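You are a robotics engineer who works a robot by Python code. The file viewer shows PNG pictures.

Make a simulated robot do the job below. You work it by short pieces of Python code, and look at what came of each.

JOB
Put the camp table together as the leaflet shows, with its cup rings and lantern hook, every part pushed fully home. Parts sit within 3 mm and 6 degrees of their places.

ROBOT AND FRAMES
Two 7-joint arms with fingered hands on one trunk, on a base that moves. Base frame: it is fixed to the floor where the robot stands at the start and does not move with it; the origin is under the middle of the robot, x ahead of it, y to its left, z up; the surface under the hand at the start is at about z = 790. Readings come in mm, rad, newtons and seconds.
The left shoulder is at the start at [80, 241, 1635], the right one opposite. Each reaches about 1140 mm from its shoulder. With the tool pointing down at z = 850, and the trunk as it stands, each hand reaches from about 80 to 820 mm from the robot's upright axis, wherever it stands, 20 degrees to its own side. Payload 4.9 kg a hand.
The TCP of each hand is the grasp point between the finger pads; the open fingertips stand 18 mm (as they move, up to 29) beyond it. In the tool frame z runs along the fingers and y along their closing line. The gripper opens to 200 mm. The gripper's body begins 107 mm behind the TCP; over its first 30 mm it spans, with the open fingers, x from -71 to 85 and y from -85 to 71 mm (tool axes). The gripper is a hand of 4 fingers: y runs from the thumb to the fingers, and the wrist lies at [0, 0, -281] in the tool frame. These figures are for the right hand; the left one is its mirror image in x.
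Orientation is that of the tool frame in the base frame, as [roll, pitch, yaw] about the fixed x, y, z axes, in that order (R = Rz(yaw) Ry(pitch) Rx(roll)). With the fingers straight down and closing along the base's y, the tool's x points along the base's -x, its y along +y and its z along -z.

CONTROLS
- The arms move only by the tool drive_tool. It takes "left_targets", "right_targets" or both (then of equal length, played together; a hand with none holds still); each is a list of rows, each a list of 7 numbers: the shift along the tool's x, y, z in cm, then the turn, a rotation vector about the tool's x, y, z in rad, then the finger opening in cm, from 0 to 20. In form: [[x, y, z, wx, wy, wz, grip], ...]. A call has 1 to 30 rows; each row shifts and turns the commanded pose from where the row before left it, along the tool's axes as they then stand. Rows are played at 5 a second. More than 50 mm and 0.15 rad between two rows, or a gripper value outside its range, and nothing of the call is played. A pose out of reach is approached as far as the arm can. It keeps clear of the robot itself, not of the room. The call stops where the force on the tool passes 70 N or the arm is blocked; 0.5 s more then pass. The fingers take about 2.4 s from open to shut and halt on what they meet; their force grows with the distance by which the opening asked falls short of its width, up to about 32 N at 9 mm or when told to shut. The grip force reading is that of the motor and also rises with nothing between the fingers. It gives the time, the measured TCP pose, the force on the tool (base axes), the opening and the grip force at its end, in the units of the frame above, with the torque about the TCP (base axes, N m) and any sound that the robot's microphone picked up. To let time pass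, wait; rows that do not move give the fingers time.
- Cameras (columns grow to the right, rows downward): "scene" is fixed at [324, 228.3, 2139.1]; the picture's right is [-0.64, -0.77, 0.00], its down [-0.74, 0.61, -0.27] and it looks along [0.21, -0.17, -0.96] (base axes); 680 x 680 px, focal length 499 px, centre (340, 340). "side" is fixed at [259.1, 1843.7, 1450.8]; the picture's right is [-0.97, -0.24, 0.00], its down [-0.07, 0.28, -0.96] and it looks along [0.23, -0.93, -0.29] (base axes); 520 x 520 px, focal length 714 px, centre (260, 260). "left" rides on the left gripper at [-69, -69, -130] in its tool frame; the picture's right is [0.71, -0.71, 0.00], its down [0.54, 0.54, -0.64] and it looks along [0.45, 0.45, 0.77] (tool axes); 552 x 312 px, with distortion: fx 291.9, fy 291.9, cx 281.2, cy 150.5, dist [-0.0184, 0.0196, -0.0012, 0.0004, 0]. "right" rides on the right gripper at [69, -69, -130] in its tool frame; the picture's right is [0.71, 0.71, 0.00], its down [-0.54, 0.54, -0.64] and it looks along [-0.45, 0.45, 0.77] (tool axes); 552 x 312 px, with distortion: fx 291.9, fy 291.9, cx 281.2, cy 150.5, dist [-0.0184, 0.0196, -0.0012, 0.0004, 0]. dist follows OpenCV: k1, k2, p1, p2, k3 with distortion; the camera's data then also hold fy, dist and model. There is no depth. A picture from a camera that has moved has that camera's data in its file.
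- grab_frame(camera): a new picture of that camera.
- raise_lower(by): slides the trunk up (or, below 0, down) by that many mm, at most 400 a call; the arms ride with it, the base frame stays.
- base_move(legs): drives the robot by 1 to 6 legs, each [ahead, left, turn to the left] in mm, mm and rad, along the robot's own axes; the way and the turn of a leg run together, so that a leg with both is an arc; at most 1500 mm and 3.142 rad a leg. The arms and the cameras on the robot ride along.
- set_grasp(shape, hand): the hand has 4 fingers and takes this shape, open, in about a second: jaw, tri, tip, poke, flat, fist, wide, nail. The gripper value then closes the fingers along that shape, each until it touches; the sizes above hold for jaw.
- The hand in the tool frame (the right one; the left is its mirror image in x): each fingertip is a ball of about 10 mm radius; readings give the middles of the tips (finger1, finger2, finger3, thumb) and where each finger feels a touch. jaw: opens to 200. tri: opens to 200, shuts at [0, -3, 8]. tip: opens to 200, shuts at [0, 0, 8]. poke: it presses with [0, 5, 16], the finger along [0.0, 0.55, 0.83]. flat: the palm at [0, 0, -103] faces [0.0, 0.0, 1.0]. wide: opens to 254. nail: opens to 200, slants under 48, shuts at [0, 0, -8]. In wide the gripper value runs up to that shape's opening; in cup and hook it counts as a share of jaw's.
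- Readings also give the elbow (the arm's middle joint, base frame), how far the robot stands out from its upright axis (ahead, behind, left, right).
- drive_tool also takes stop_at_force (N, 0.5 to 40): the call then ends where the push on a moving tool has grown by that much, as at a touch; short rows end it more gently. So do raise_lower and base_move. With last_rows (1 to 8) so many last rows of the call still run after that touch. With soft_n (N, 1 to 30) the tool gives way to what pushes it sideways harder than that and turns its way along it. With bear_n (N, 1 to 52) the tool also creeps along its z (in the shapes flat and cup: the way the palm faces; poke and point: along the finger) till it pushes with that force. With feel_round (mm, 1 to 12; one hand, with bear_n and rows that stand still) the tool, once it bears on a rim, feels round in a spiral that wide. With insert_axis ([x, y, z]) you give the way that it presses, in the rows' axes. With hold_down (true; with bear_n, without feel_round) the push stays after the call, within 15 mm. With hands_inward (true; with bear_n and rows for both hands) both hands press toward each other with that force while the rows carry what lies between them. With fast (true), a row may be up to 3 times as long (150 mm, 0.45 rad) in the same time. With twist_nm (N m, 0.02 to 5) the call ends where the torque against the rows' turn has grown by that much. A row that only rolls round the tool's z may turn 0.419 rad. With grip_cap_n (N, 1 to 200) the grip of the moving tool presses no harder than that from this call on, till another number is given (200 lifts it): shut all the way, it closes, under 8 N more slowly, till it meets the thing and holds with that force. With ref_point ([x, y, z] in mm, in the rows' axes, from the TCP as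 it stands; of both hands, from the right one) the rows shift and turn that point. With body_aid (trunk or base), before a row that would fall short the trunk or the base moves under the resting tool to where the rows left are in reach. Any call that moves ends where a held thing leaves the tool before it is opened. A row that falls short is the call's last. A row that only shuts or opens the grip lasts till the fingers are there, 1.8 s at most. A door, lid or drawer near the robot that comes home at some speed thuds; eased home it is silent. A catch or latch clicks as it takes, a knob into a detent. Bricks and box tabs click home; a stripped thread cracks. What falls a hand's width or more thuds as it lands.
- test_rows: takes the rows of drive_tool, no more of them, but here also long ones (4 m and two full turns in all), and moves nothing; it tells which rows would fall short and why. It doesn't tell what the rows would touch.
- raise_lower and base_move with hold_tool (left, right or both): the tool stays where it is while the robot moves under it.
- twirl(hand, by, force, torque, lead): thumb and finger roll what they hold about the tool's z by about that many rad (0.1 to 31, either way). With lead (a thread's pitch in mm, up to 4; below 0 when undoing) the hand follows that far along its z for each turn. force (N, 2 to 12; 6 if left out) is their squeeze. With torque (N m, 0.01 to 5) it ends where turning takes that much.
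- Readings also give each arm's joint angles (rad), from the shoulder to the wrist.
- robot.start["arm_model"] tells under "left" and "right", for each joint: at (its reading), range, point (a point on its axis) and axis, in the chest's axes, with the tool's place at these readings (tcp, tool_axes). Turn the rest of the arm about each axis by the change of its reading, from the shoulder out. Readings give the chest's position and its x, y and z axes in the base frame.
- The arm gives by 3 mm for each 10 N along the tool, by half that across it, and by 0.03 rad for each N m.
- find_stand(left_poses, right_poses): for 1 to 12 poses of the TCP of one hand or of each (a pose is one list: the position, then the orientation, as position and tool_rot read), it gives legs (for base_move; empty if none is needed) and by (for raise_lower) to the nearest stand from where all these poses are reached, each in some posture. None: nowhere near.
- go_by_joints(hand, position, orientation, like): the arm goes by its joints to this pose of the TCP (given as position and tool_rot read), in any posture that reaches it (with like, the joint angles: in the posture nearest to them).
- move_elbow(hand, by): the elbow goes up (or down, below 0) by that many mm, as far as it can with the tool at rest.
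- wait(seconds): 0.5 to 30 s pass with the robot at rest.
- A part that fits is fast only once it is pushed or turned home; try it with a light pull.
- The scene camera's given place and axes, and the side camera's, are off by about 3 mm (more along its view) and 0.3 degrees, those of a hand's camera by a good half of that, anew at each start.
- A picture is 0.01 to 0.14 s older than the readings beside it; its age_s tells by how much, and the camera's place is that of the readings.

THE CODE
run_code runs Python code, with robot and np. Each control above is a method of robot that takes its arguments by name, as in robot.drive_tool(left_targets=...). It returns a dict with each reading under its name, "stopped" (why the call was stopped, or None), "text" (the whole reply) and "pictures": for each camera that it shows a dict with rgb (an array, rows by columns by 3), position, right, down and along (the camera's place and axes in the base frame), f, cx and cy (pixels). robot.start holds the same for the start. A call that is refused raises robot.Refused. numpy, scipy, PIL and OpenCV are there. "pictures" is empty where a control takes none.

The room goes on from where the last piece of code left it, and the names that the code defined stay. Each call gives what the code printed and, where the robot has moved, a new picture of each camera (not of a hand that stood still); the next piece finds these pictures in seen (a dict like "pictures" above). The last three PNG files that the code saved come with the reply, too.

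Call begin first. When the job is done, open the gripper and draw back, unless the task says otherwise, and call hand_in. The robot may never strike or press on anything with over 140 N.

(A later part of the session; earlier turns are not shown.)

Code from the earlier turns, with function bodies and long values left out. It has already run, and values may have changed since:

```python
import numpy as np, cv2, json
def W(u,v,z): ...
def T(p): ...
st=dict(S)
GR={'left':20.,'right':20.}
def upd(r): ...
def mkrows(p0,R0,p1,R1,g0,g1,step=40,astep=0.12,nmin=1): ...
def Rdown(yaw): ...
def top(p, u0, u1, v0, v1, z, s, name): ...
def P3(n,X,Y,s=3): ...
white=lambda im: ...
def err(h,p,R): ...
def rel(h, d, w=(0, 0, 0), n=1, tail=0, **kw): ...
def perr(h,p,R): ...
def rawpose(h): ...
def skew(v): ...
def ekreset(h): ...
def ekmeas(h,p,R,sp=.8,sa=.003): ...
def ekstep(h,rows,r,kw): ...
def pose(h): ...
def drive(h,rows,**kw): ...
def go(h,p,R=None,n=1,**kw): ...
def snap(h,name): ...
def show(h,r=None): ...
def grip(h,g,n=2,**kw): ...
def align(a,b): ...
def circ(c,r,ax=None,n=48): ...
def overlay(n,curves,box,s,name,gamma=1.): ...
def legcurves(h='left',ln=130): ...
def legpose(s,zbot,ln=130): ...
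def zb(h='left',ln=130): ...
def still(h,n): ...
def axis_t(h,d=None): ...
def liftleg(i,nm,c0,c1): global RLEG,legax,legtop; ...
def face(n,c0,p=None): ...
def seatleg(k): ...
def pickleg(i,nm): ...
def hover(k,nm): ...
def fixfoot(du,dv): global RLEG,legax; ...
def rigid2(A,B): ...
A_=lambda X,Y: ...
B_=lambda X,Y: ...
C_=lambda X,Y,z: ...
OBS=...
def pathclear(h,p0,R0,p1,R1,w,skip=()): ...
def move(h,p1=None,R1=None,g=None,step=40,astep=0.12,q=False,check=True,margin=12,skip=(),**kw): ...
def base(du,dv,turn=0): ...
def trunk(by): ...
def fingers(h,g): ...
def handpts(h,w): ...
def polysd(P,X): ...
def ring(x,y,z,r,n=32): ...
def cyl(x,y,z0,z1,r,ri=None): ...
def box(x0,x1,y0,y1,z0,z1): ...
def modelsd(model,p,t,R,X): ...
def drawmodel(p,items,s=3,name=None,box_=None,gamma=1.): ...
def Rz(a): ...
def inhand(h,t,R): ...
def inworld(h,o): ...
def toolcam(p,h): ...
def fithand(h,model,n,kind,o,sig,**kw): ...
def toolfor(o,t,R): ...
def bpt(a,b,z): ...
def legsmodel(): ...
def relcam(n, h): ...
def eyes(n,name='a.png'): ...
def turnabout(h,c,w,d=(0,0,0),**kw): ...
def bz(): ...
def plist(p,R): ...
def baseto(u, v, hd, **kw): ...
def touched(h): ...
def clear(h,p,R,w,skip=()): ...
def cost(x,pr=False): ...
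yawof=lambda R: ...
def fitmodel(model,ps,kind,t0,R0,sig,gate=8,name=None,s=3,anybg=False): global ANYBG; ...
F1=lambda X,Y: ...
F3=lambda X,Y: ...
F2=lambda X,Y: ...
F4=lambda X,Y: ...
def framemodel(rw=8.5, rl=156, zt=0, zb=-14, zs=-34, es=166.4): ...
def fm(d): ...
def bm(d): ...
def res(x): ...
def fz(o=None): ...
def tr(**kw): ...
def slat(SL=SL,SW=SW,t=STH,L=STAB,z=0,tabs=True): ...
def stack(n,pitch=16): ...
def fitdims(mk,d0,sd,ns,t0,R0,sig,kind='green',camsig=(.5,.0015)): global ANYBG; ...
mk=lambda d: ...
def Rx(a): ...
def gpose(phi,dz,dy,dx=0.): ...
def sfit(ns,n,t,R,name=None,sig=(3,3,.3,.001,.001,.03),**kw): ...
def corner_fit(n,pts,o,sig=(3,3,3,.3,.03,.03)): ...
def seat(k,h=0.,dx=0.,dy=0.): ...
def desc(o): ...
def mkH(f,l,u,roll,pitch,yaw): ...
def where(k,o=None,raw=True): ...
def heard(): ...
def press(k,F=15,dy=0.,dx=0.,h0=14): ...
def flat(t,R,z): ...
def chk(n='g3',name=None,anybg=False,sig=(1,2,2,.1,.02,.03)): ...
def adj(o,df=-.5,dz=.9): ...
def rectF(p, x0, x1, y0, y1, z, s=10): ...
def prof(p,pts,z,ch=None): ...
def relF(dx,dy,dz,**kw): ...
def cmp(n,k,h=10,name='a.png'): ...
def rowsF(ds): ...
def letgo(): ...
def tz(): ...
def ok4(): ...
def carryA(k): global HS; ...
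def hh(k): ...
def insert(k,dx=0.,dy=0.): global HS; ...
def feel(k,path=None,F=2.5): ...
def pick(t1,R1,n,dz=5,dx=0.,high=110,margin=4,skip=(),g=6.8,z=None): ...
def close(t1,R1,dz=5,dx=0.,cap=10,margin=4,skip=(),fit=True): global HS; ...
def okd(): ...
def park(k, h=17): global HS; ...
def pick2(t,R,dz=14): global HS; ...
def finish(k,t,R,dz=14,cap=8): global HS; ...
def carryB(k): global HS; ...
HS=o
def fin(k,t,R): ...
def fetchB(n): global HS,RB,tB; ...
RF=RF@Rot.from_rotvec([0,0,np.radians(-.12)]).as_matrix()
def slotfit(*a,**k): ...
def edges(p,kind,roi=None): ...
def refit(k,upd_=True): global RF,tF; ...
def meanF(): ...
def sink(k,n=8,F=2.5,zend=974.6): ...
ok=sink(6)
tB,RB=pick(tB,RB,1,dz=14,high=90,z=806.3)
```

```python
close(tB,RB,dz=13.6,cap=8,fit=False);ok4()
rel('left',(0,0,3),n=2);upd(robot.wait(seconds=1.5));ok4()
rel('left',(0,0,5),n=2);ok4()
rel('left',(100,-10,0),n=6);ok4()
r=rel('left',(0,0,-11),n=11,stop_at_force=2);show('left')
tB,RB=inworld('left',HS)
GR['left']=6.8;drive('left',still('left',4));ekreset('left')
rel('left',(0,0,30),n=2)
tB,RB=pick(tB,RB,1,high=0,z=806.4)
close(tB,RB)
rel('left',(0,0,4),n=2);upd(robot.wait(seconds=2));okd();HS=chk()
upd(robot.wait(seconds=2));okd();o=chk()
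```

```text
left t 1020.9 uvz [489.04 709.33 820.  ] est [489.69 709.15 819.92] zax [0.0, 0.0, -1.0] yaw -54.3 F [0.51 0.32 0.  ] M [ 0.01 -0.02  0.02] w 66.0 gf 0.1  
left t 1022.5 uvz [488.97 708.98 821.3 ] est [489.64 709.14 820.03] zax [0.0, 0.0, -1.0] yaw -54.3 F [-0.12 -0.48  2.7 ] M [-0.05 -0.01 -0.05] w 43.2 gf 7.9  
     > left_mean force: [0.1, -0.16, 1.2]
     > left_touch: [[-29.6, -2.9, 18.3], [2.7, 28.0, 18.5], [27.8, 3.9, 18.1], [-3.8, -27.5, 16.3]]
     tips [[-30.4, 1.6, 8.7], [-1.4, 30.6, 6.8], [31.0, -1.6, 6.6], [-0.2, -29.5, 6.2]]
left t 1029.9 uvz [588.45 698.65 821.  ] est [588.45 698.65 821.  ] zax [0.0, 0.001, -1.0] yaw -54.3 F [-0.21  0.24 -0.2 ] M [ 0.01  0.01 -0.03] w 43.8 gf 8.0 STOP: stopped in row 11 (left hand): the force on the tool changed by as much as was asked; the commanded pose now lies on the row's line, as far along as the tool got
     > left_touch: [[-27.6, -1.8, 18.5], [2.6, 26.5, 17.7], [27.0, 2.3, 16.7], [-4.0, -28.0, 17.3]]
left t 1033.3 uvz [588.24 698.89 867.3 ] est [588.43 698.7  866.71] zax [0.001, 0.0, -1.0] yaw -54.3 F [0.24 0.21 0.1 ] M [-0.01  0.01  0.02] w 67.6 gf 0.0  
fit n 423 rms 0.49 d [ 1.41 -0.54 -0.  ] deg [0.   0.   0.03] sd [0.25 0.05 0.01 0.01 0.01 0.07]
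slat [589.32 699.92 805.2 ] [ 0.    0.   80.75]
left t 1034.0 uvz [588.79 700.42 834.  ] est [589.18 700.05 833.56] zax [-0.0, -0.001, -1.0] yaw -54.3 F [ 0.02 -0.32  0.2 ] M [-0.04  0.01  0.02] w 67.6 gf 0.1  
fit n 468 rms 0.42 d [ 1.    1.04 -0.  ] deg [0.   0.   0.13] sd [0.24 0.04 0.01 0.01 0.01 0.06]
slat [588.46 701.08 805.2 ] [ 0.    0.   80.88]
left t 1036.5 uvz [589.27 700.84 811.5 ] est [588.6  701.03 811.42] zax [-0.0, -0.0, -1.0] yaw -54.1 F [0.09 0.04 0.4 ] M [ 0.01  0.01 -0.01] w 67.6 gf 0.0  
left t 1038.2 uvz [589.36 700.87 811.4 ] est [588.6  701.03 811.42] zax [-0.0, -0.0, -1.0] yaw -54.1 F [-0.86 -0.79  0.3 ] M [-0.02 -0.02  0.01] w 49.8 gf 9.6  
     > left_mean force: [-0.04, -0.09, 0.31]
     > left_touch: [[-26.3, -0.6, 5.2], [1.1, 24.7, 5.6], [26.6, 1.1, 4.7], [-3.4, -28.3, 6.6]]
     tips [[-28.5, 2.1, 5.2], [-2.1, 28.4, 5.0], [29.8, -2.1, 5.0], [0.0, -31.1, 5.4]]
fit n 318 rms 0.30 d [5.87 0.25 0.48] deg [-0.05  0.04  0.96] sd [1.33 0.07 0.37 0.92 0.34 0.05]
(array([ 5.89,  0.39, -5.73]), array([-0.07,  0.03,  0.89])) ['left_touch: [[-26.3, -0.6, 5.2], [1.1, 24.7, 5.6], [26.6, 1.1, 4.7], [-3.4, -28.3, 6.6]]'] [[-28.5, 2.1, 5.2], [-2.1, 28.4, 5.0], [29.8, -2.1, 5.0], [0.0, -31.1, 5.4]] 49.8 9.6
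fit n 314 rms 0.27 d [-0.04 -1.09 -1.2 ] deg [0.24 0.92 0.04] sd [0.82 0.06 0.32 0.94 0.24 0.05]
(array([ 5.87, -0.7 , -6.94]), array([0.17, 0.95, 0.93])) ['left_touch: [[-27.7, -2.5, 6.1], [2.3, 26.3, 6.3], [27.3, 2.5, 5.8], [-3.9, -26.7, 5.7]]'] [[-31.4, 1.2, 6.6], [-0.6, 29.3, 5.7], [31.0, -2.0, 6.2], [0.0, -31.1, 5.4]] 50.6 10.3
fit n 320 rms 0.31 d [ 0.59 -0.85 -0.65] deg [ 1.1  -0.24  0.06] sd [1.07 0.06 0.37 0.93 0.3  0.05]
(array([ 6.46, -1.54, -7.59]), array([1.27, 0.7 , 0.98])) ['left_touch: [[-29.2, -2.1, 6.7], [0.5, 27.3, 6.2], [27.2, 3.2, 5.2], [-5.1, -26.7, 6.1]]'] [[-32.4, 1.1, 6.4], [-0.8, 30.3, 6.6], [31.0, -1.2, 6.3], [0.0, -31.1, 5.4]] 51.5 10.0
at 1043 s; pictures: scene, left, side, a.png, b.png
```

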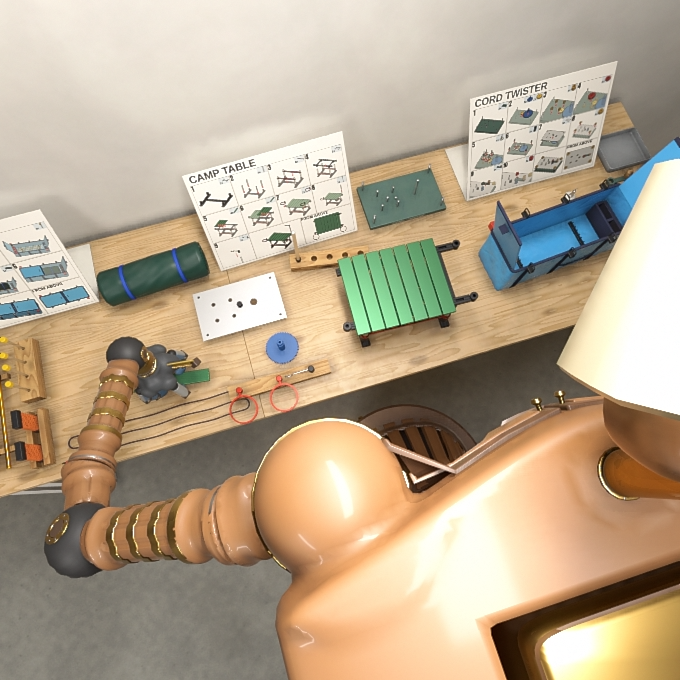

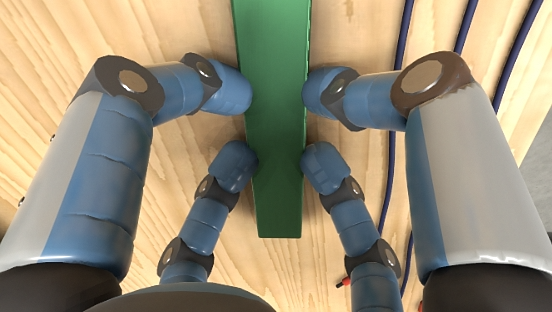

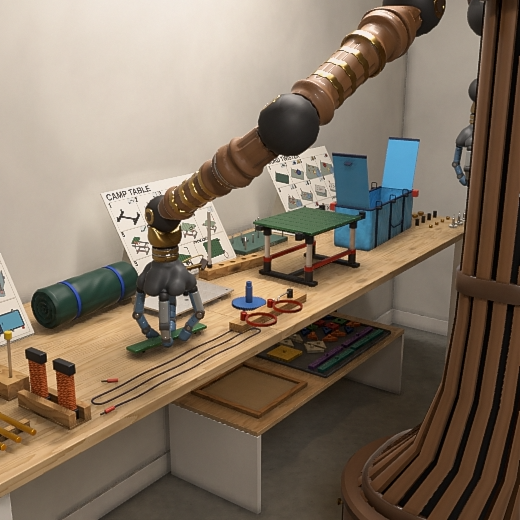

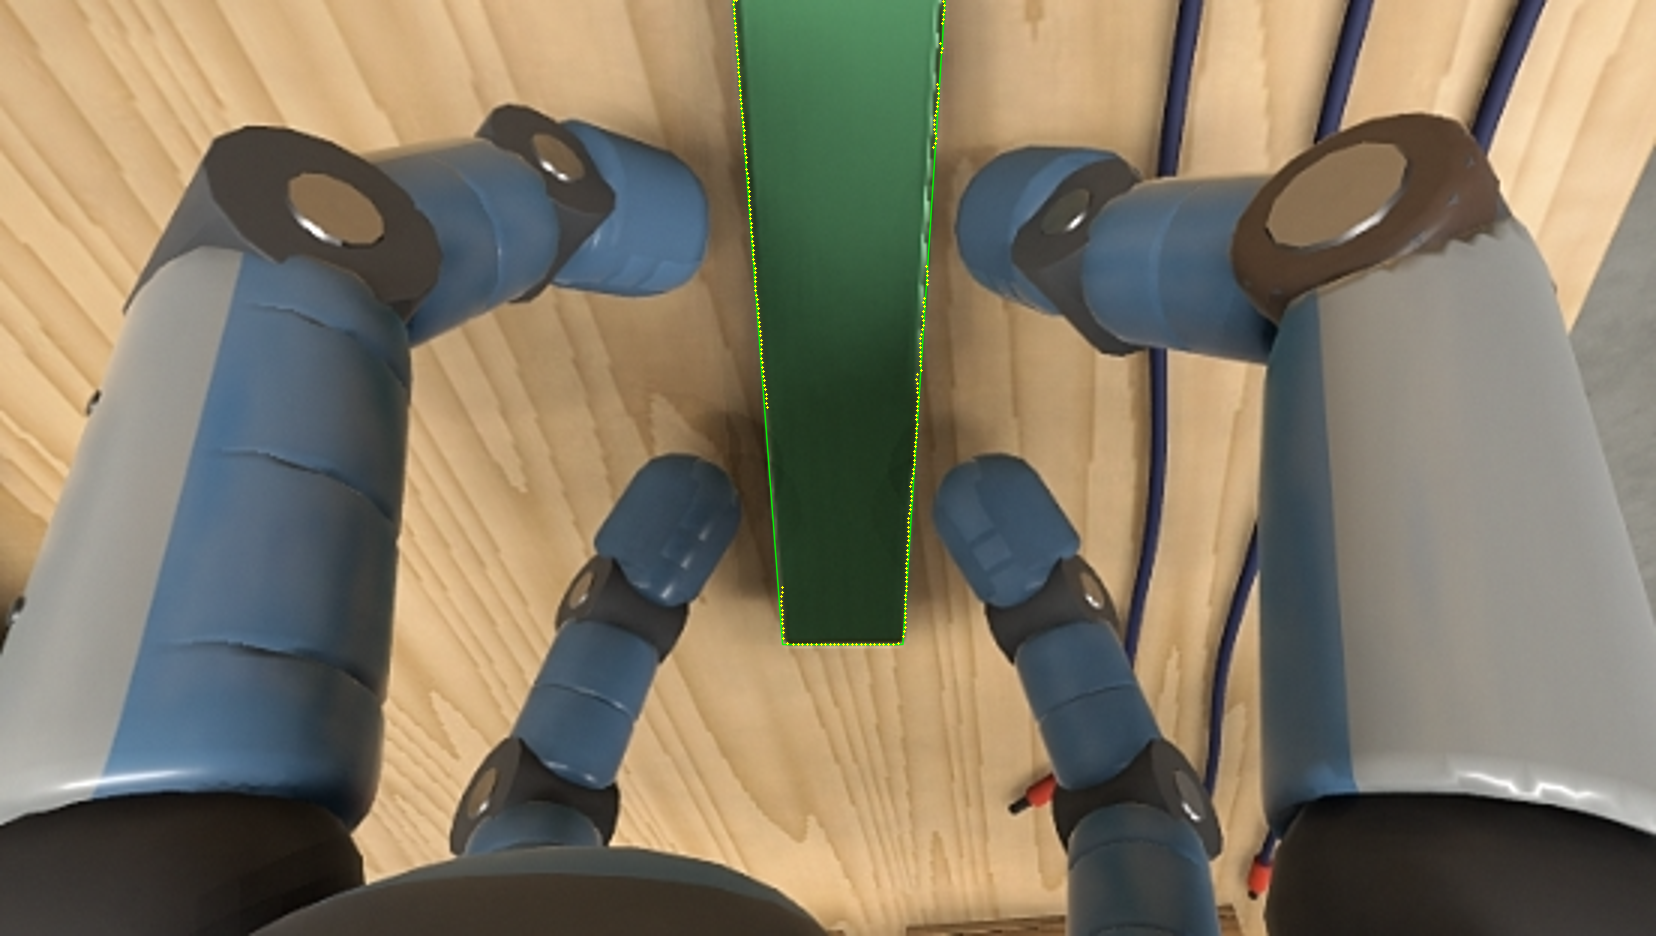

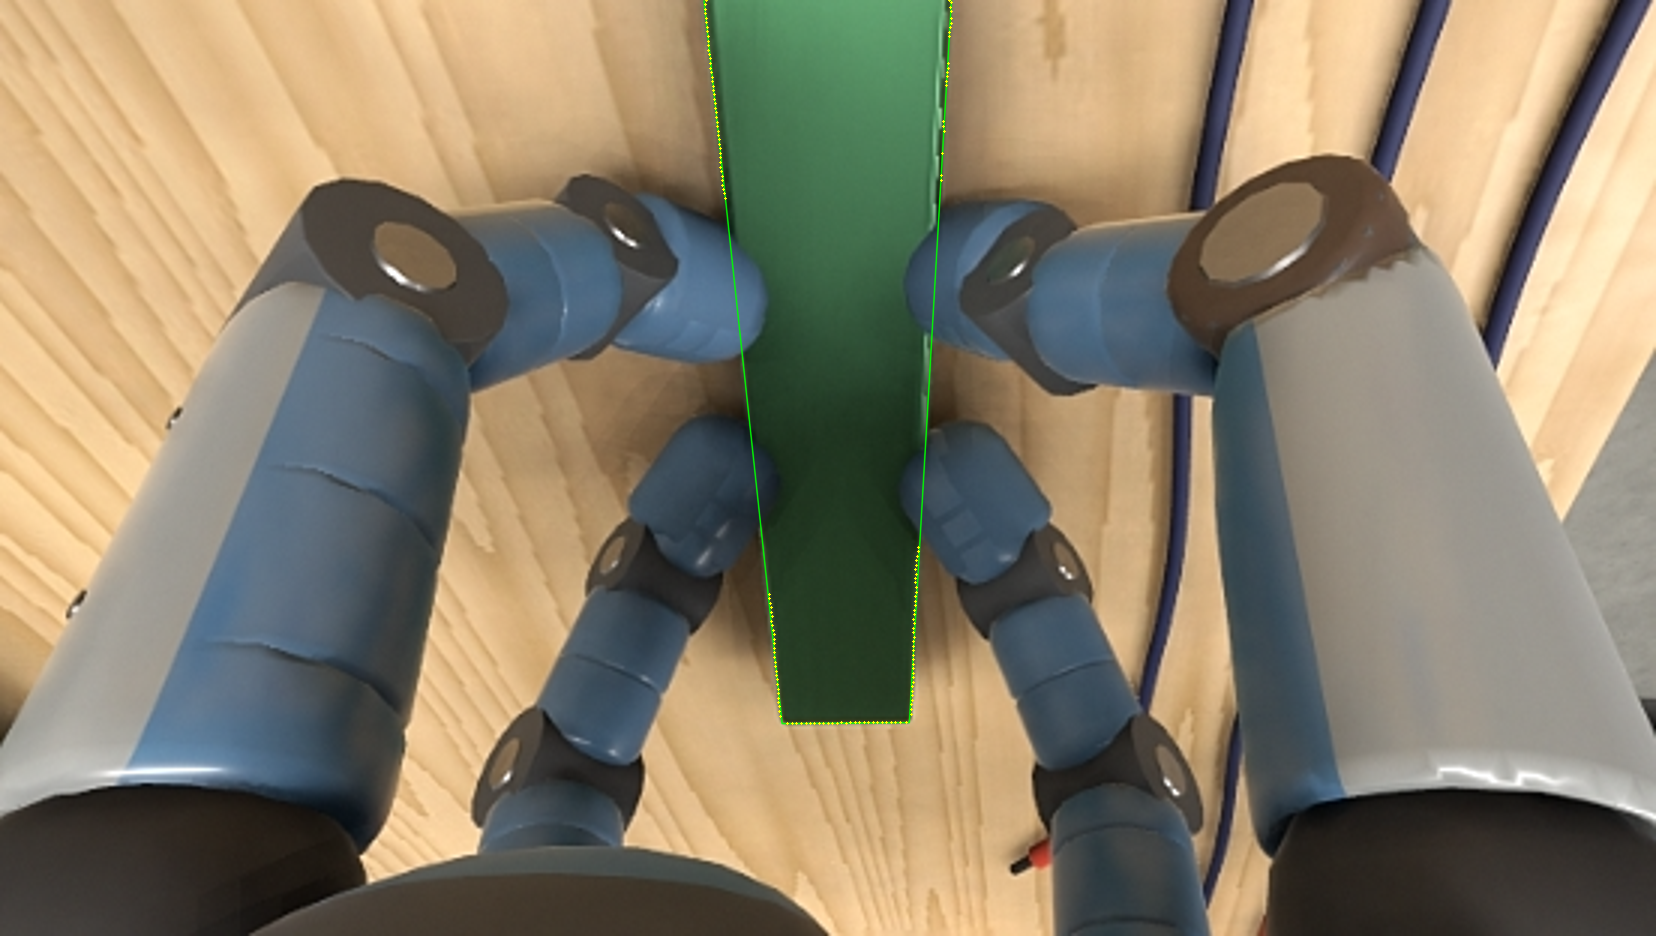

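```python
HS=o
t3,R3=carryB(7)
print(clear('left',*toolfor(gpose(0,14,0),*seat(7,3)),60,skip=('table',)))
```

```text
fit n 488 rms 0.15 d [-3.68  0.05  1.21] deg [-0.42 -0.62  0.08] sd [1.07 0.05 0.27 0.84 0.29 0.04]
(array([ 2.8 , -1.57, -6.34]), array([0.85, 0.08, 1.05])) ['left_touch: [[-29.7, -1.5, 6.1], [1.5, 28.1, 5.2], [27.0, 4.3, 6.1], [-4.7, -26.3, 5.9]]'] [[-32.4, 1.1, 6.4], [-0.8, 30.3, 6.6], [31.0, -1.2, 6.3], [0.0, -31.1, 5.4]] 51.5 10.0
fit n 162 rms 0.35 d [ 0.3   0.18 -0.31] deg [ 0.02  0.3  -0.08] sd [0.72 0.33 0.72 0.49 0.45 0.24]
(array([ 3.1 , -1.38, -6.64]), array([0.87, 0.39, 0.98])) ['left_touch: [[-29.6, -1.5, 5.7], [1.0, 28.3, 6.6], [27.4, 4.3, 5.5], [-5.2, -26.5, 5.1]]'] [[-32.4, 1.1, 6.4], [-0.8, 30.3, 6.6], [31.3, -0.5, 5.9], [0.0, -31.1, 5.4]] 51.1 10.1
left t 1054.3 uvz [614.56 -45.9  980.2 ] est [614.25 -46.06 980.53] zax [0.006, -0.016, -1.0] yaw -138.7 F [-0.65 -0.27  0.9 ] M [ 0.01  0.   -0.03] w 51.1 gf 9.9  
     > left_touch: [[-29.4, -2.8, 6.3], [0.8, 28.0, 7.9], [27.6, 4.3, 5.7], [-4.4, -27.7, 5.8]]
park (array([ 0.4, -0.4, 17.5]), array([-0.2,  0.1,  0. ])) True
left t 1059.3 uvz [ 616.77  -47.03 1001.  ] est [ 616.93  -47.77 1000.74] zax [0.001, 0.001, -1.0] yaw -137.8 F [ 0.48  0.42 -0.4 ] M [ 0.01 -0.01  0.01] w 68.0 gf 0.1  
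(34.9, 'lidL')
at 1059 s; pictures: scene, left, side, a.png
```

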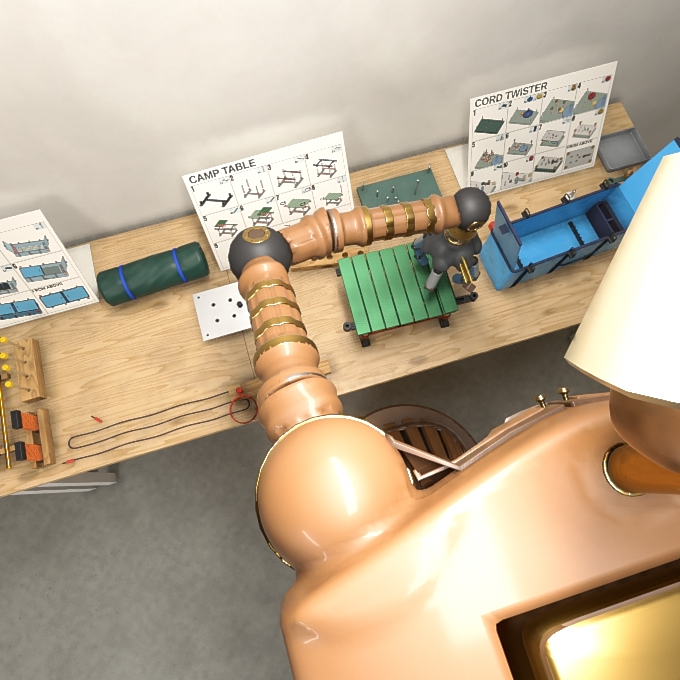

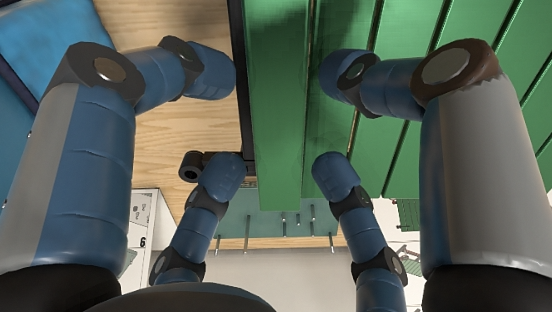

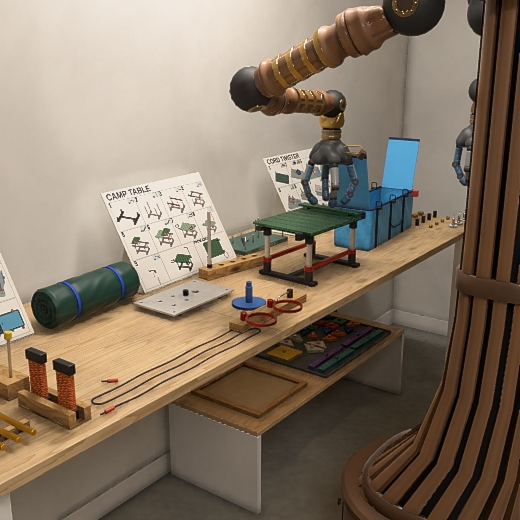

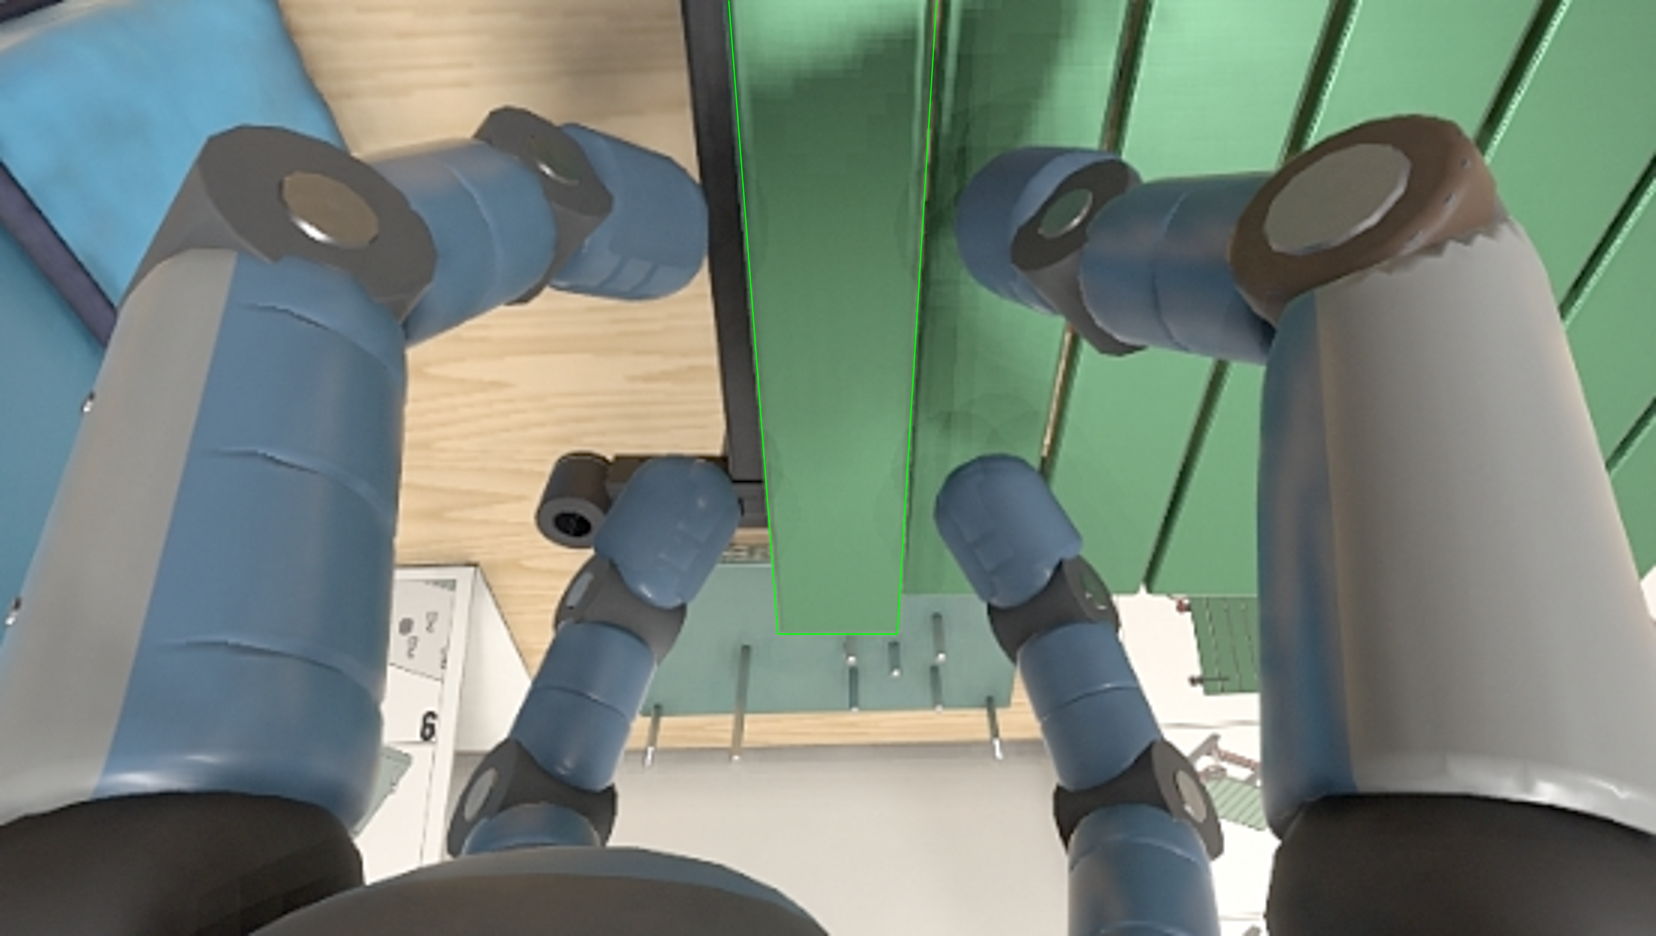

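```python
p0,R0=pose('left');p,R=toolfor(gpose(0,14,0),*seat(7,18))
print(robot.test_rows(left_targets=mkrows(p0,R0,p,R,6.8,6.8,50,.15))['text'][:100])
def finish(k,t,R,dz=14,cap=8):
    global HS
    close(t,R,dz=dz,cap=cap,skip=('table',),fit=False);ok4()
    rel('left',(0,0,2.5),n=2);upd(robot.wait(seconds=1));ok4()
    HS=chk('g2',None,anybg=True,sig=(3,2,.05,.003,.001,.05))
    p,Rt=toolfor(adj(HS),*seat(k,18.5));move('left',p,Rt,q=True,check=False,step=10);ok4()
    HS=chk('g3','b.png',anybg=True,sig=(1,1,.05,.003,.001,.02))
    insert(k,dx=.5)
    return feel(k)
print(fin(7,t3,R3))
```

```text
every row is in reach
left fingertips at the last pose, as now bent (base frame): [[494.0, -330.0, 9
left t 1061.0 uvz [616.29 -48.21 984.4 ] est [616.86 -48.15 984.56] zax [0.0, 0.001, -1.0] yaw -137.8 F [0.31 0.56 0.7 ] M [ 0.02  0.03 -0.01] w 68.0 gf 0.1  
left t 1062.9 uvz [618.29 -49.11 984.3 ] est [616.95 -48.21 984.54] zax [-0.0, 0.001, -1.0] yaw -137.8 F [0.47 0.95 3.6 ] M [0.02 0.04 0.04] w 46.2 gf 7.8  
     > left_mean force: [-0.44, 0.31, 1.54]
     > left_touch: [[-29.3, -3.2, 17.1], [4.2, 29.8, 16.7], [27.7, 3.8, 16.5], [-2.6, -26.8, 14.6]]
     tips [[-32.2, 2.2, 6.5], [-1.4, 31.6, 7.3], [29.6, -0.4, 7.2], [-0.2, -28.2, 6.2]]
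fit n 223 rms 0.34 d [-1.36 -0.84 -0.01] deg [-0.02  0.01  0.47] sd [0.3  0.06 0.05 0.17 0.06 0.07]
(array([ -1.21,  -0.83, -15.16]), array([-0.07,  0.02,  0.46])) ['left_touch: [[-27.5, -1.8, 16.8], [2.0, 27.6, 17.1], [27.4, 3.4, 16.9], [-3.2, -27.2, 15.8]]'] [[-31.1, 2.6, 5.5], [-2.9, 30.3, 6.1], [30.0, -1.7, 6.7], [-0.2, -28.2, 6.2]] 45.7 8.3
fit n 259 rms 0.26 d [-0.29 -0.09 -0.01] deg [-0.02  0.01  0.14] sd [0.29 0.05 0.05 0.17 0.06 0.06]
(array([ -1.5 ,  -0.92, -15.17]), array([-0.09,  0.03,  0.6 ])) ['left_touch: [[-28.6, -1.6, 16.8], [2.2, 27.4, 17.1], [27.3, 3.1, 17.1], [-4.2, -27.3, 16.1]]'] [[-30.4, 3.4, 6.2], [-2.9, 30.3, 6.1], [29.1, -1.8, 6.6], [-0.2, -28.2, 6.2]] 45.7 7.5
left t 1066.4 uvz [618.46 -84.26 982.5 ] est [617.52 -84.01 983.  ] zax [0.0, 0.001, -1.0] yaw -138.3 F [-0.29  0.42 -0.1 ] M [ 0.01 -0.01  0.  ] w 45.7 gf 8.2  
     > left_touch: [[-28.3, -1.8, 17.3], [2.5, 27.5, 16.7], [26.8, 3.5, 17.3], [-3.7, -26.4, 16.3]]
fit n 252 rms 0.24 d [ 0.04  0.   -0.03] deg [-0.06  0.02  0.01] sd [0.26 0.06 0.18 0.3  0.1  0.06]
(array([ -1.46,  -0.92, -15.2 ]), array([-0.15,  0.04,  0.61])) ['left_touch: [[-28.3, -1.8, 17.3], [2.5, 27.5, 16.7], [26.8, 3.5, 17.3], [-3.7, -26.4, 16.3]]'] [[-30.4, 3.4, 6.2], [-2.9, 30.3, 6.1], [29.1, -1.8, 6.6], [-0.2, -28.2, 6.2]] 45.7 8.2
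left t 1066.9 uvz [618.25 -84.78 979.5 ] est [617.44 -84.1  979.6 ] zax [0.0, 0.002, -1.0] yaw -138.4 F [-0.45  0.03 -0.5 ] M [-0.03 -0.    0.02] w 45.7 gf 7.7  
     > left_touch: [[-27.6, -2.2, 17.0], [2.5, 28.0, 16.9], [27.1, 2.7, 17.1], [-4.1, -26.3, 16.5]]
slots []
(0, 0) [ 0.2 -0.2  8. ] [-0.57 -0.45  0.  ] [0.04 0.1  0.01] []
(0, 0) [ 0.  -0.6  7.7] [-1.15  0.17  2.  ] [ 0.03  0.08 -0.02] []
[ 0.  -0.6  7.7] [-2.03  0.45  1.7 ] [ 0.04  0.13 -0.05] []
[ 0.1 -0.4  7.9] [-1.4  0.5  0.2] [ 0.01  0.08 -0.03] []
[ 0.2 -0.3  7.8] [-0.93  0.15  3.  ] [0.02 0.1  0.03] []
in False
None
at 1071 s; pictures: scene, left, side, b.png, a.png, c.png
```

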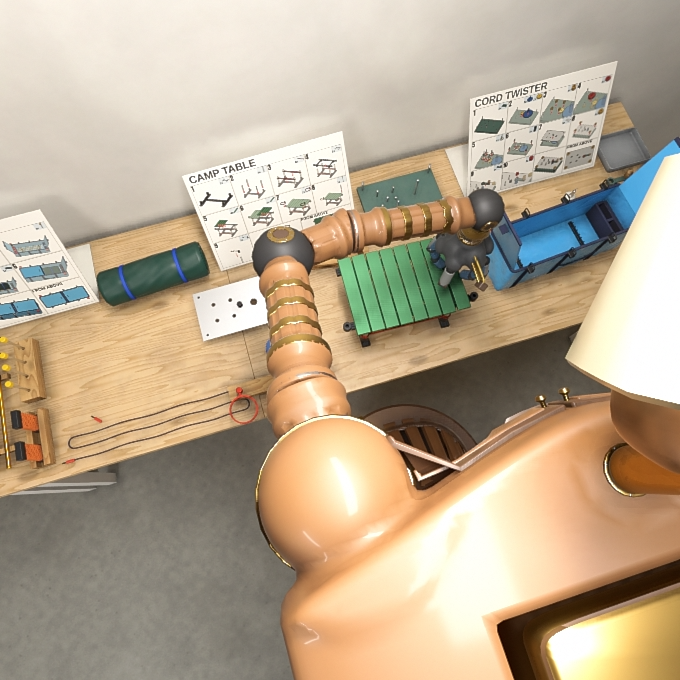

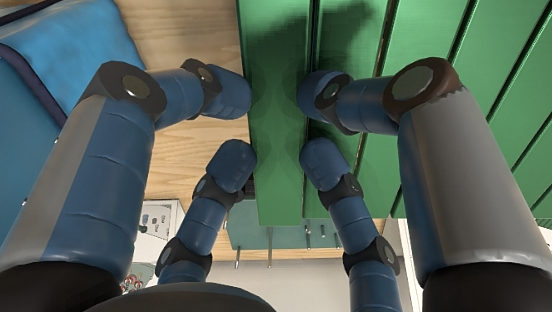

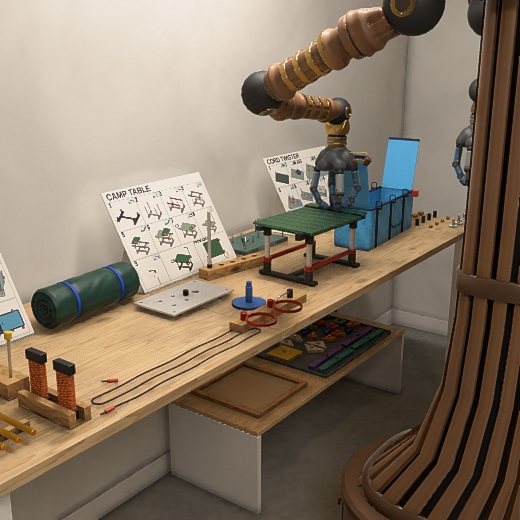

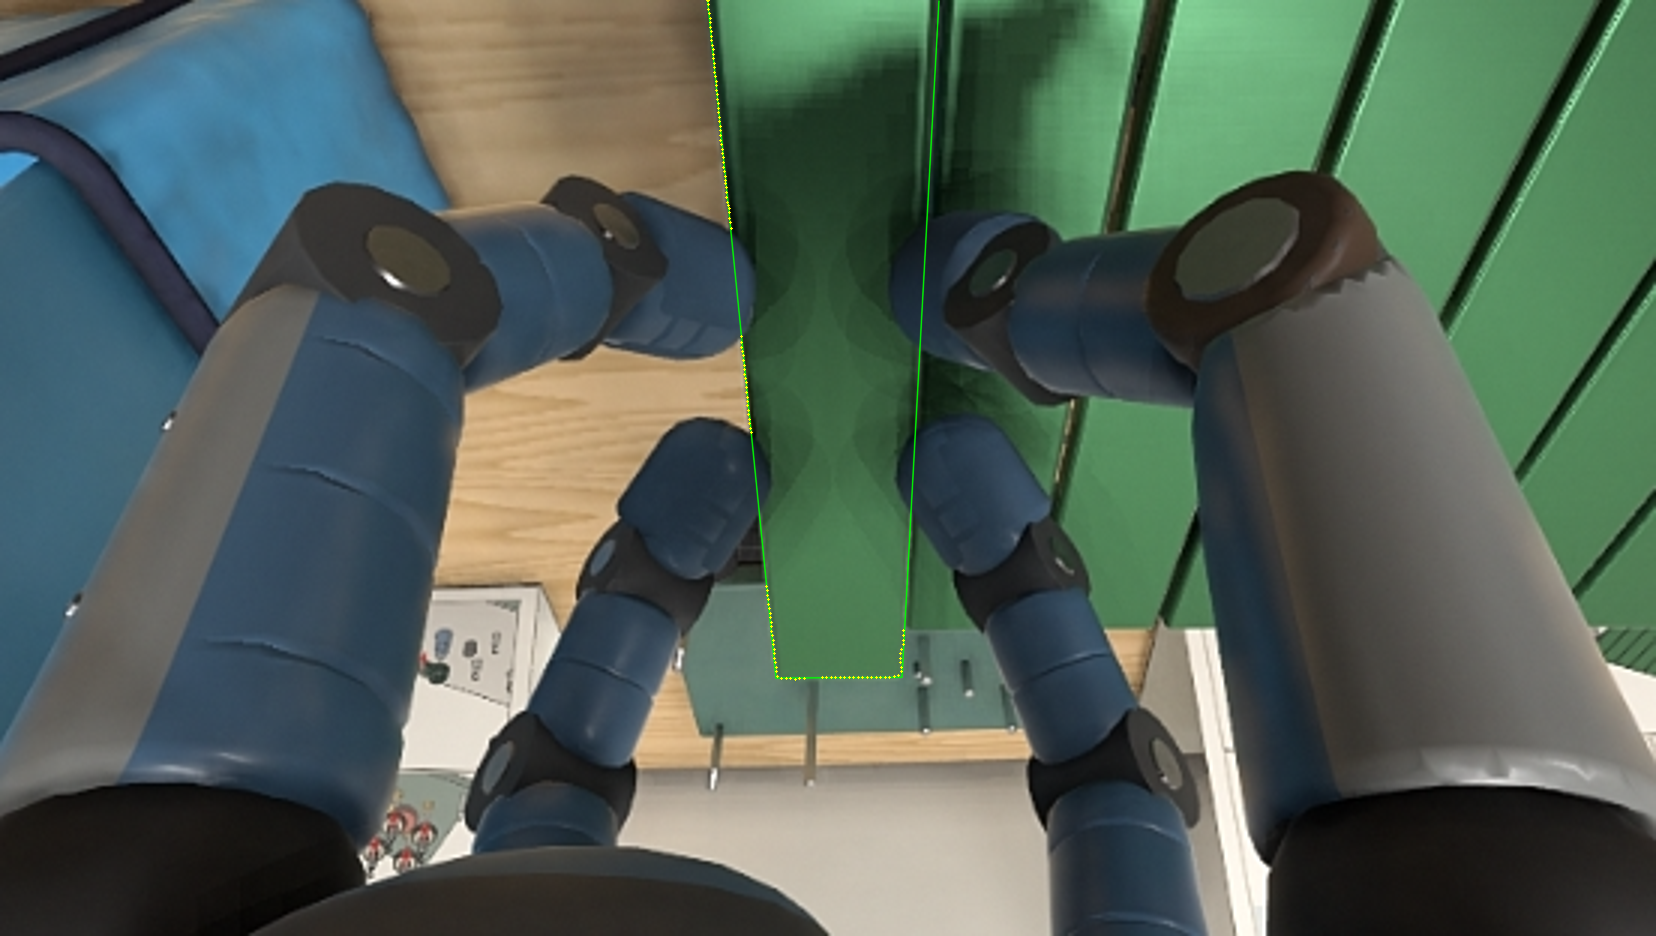

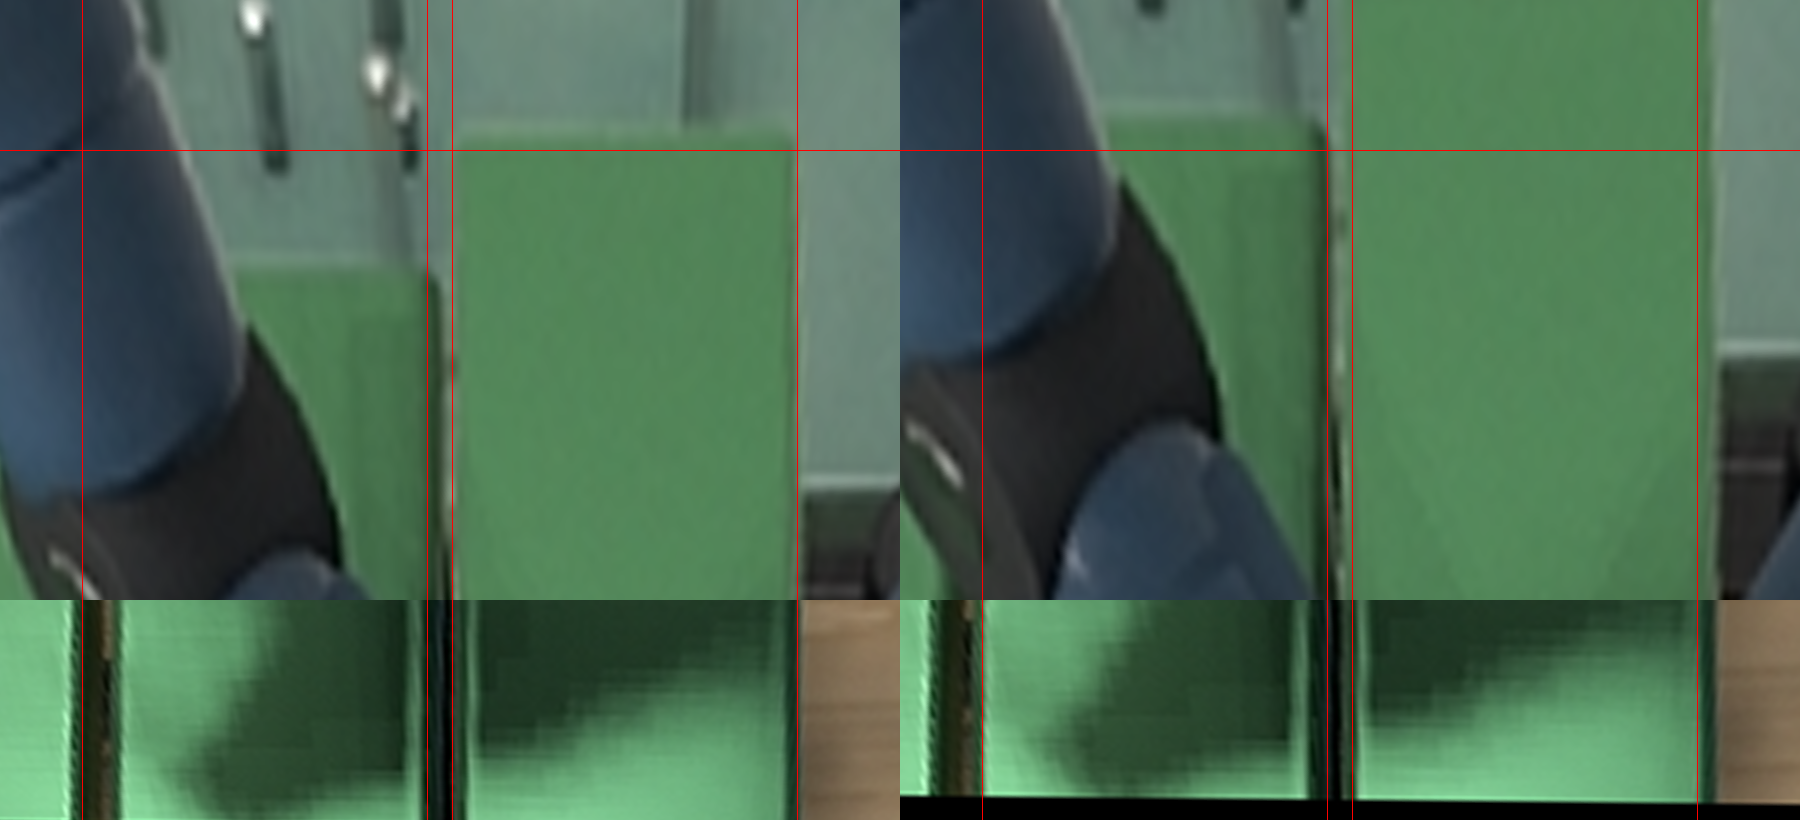

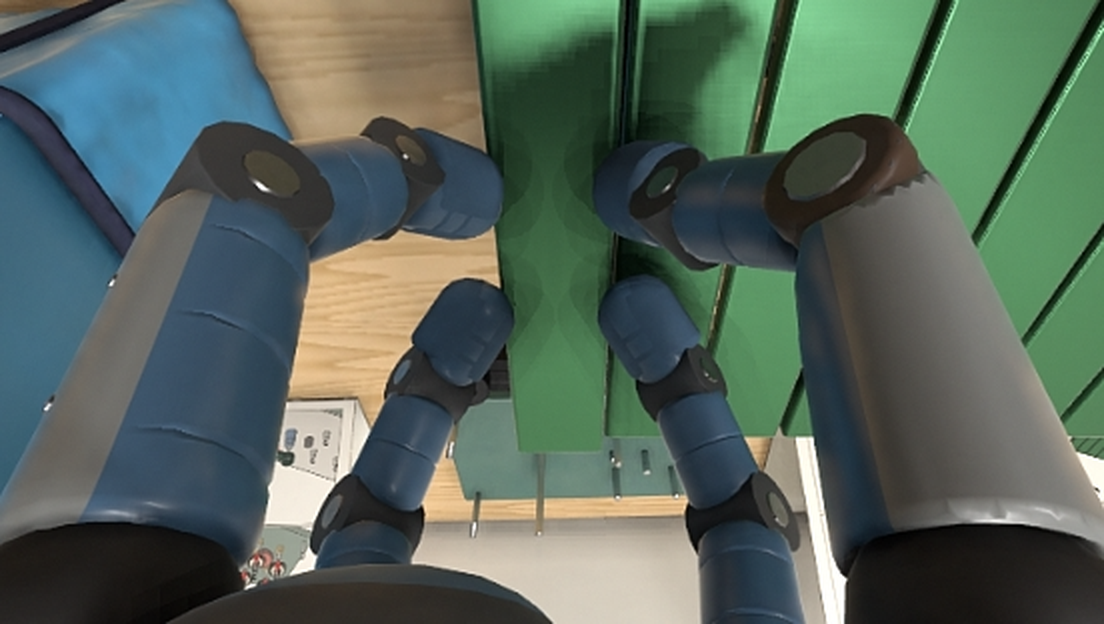

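```python
import inspect
show('left')
```

```text
left t 1071.1 uvz [617.03 -84.21 975.9 ] est [617.03 -84.21 975.9 ] zax [-0.002, -0.002, -1.0] yaw -138.2 F [-0.93  0.15  3.  ] M [0.02 0.1  0.03] w 45.4 gf 7.9  
     > left_mean force: [-1.59, 0.01, 1.69]
     > left_touch: [[-28.4, -2.5, 17.6], [2.1, 28.2, 17.4], [27.0, 3.2, 17.4], [-4.7, -27.4, 16.3]]
at 1071 s; pictures: none, as the robot has not moved
```

```python
print(where(7,adj(HS)))
ok=sink(7,n=5,zend=973.8);print(ok,where(7,adj(HS)))
```

```text
(array([ 0.2, -0.3,  7.8]), array([-0.3,  0.1,  0.2]))
z 975.9 [-1.84 -0.4   2.17] [0.01 0.14 0.04] [] [17.4, 16.9, 17.2, 15.9]
z 973.2 [ 0.25  0.23 -0.13] [ 0.03  0.07 -0.02] [] [17.8, 16.9, 16.8, 17.5]
True (array([-0.5, -0.2,  5.1]), array([-0.3, -0.1,  0.2]))
at 1074 s; pictures: scene, left, side
```

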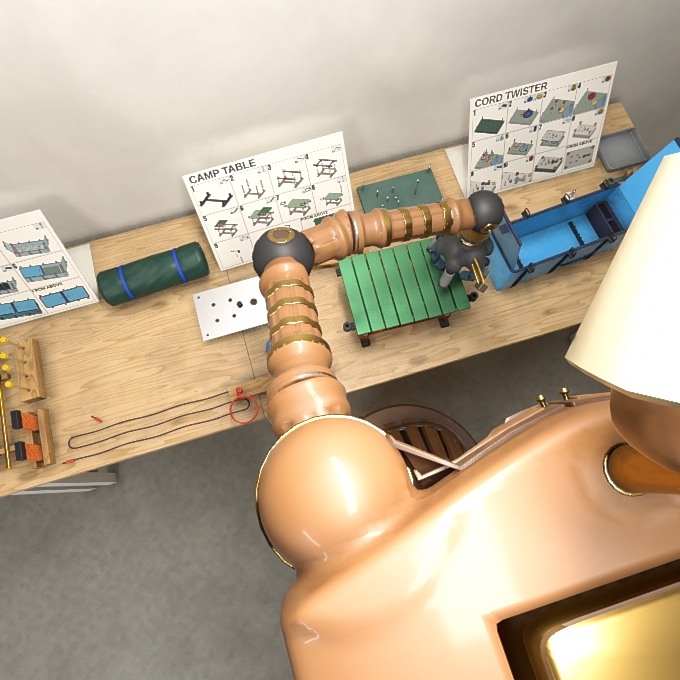

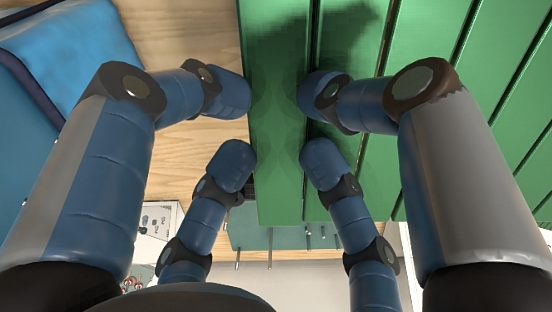

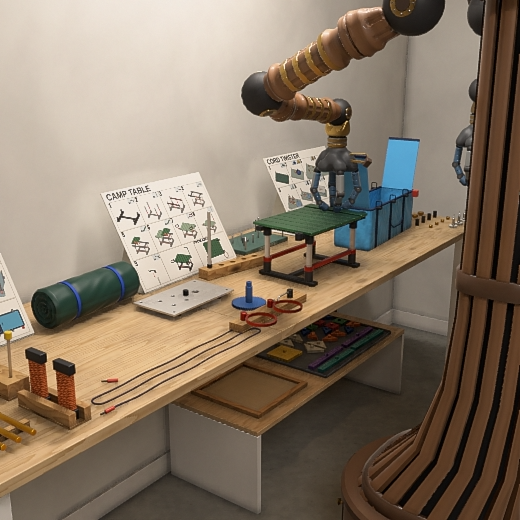

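```python
drive('left',still('left',2),bear_n=2.5);print(where(7,adj(HS)),heard())
letgo(); print(press(7,dy=3)); rel('left',(0,0,30),n=2); ekreset('left');show('left')
```

```text
(array([-0.5, -0.2,  5.1]), array([-0.3, -0.1,  0.2])) []
[] ['left_touch: [-, -, [36.2, 0.6, 18.7], [0.5, -40.1, 18.7]]'] 59.9
left t 1080.3 uvz [615.32 -81.67 987.9 ] est [615.08 -81.71 987.84] zax [-0.001, 0.0, -1.0] yaw -137.6 F [-0.47 -0.95 -0.2 ] M [-0.    0.01 -0.01] w 3.8 gf 0.1  
press 7 touch 1.8 end 0.6 ['heard: snap'] ['heard: pop'] [-0.65  0.27 16.6 ] [[-13.5, -0.5, 9.0], [-1.0, 11.7, 8.9], [13.6, 0.1, 9.7], [0.6, -12.8, 8.0]]
['heard: snap', 'heard: pop']
left t 1084.7 uvz [614.87 -80.34 998.4 ] est [614.87 -80.34 998.4 ] zax [0.001, -0.001, -1.0] yaw -137.7 F [-0.04  0.09  0.  ] M [ 0.01  0.02 -0.01] w 4.0 gf 0.0
at 1085 s; pictures: scene, left, side
```

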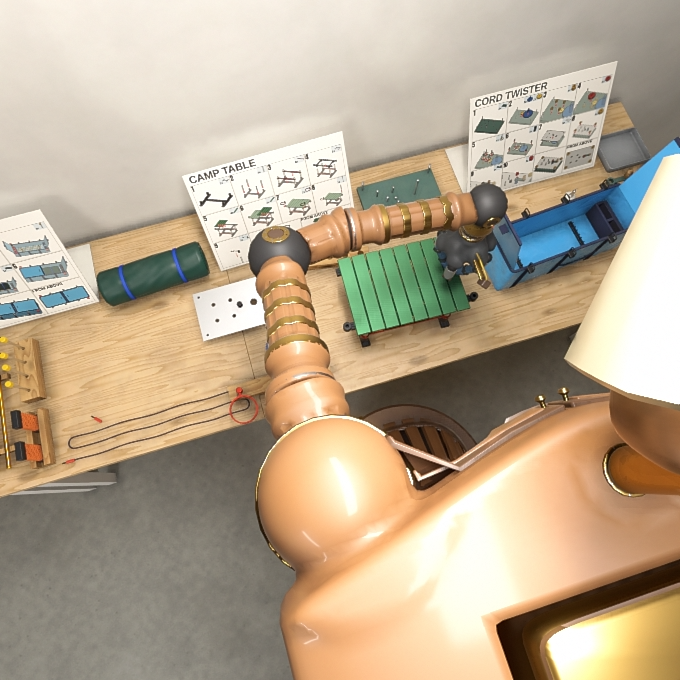

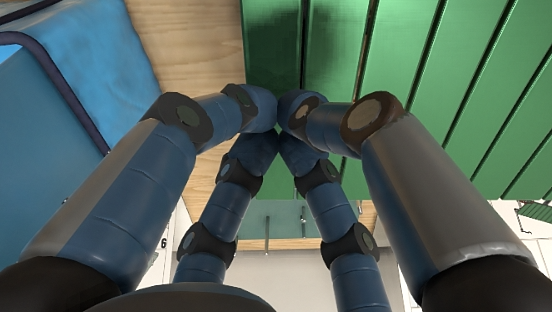

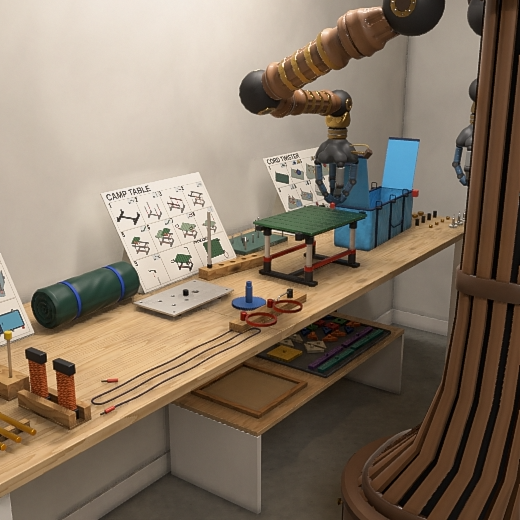

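```python
print(OBS)
from PIL import Image
im=Image.fromarray(seen['side']['rgb'][190:300,240:390]).resize((1200,880),Image.BICUBIC);im.save('s.png')
```

```text
{'box': ((561, 738), (-400, -235), 958), 'lidL': ((578, 700), (-252, -188), 1114), 'lidR': ((610, 740), (-720, -630), 1135), 'pole': ((813, 833), (266, 286), 992), 'wall': ((1093, 2000), (-2000, 2000), 3000), 'coils': ((470, 700), (1040, 1140), 900), 'pins': ((680, 900), (1040, 1200), 920), 'table': ((532, 712), (-135, 225), 956), 'box2': ((561, 775), (-660, -400), 958), 'post': ((874, 884), (-187, -176), 855), 'tall': ((931, 943), (-125, -112), 886)}
at 1085 s; pictures: s.png
```

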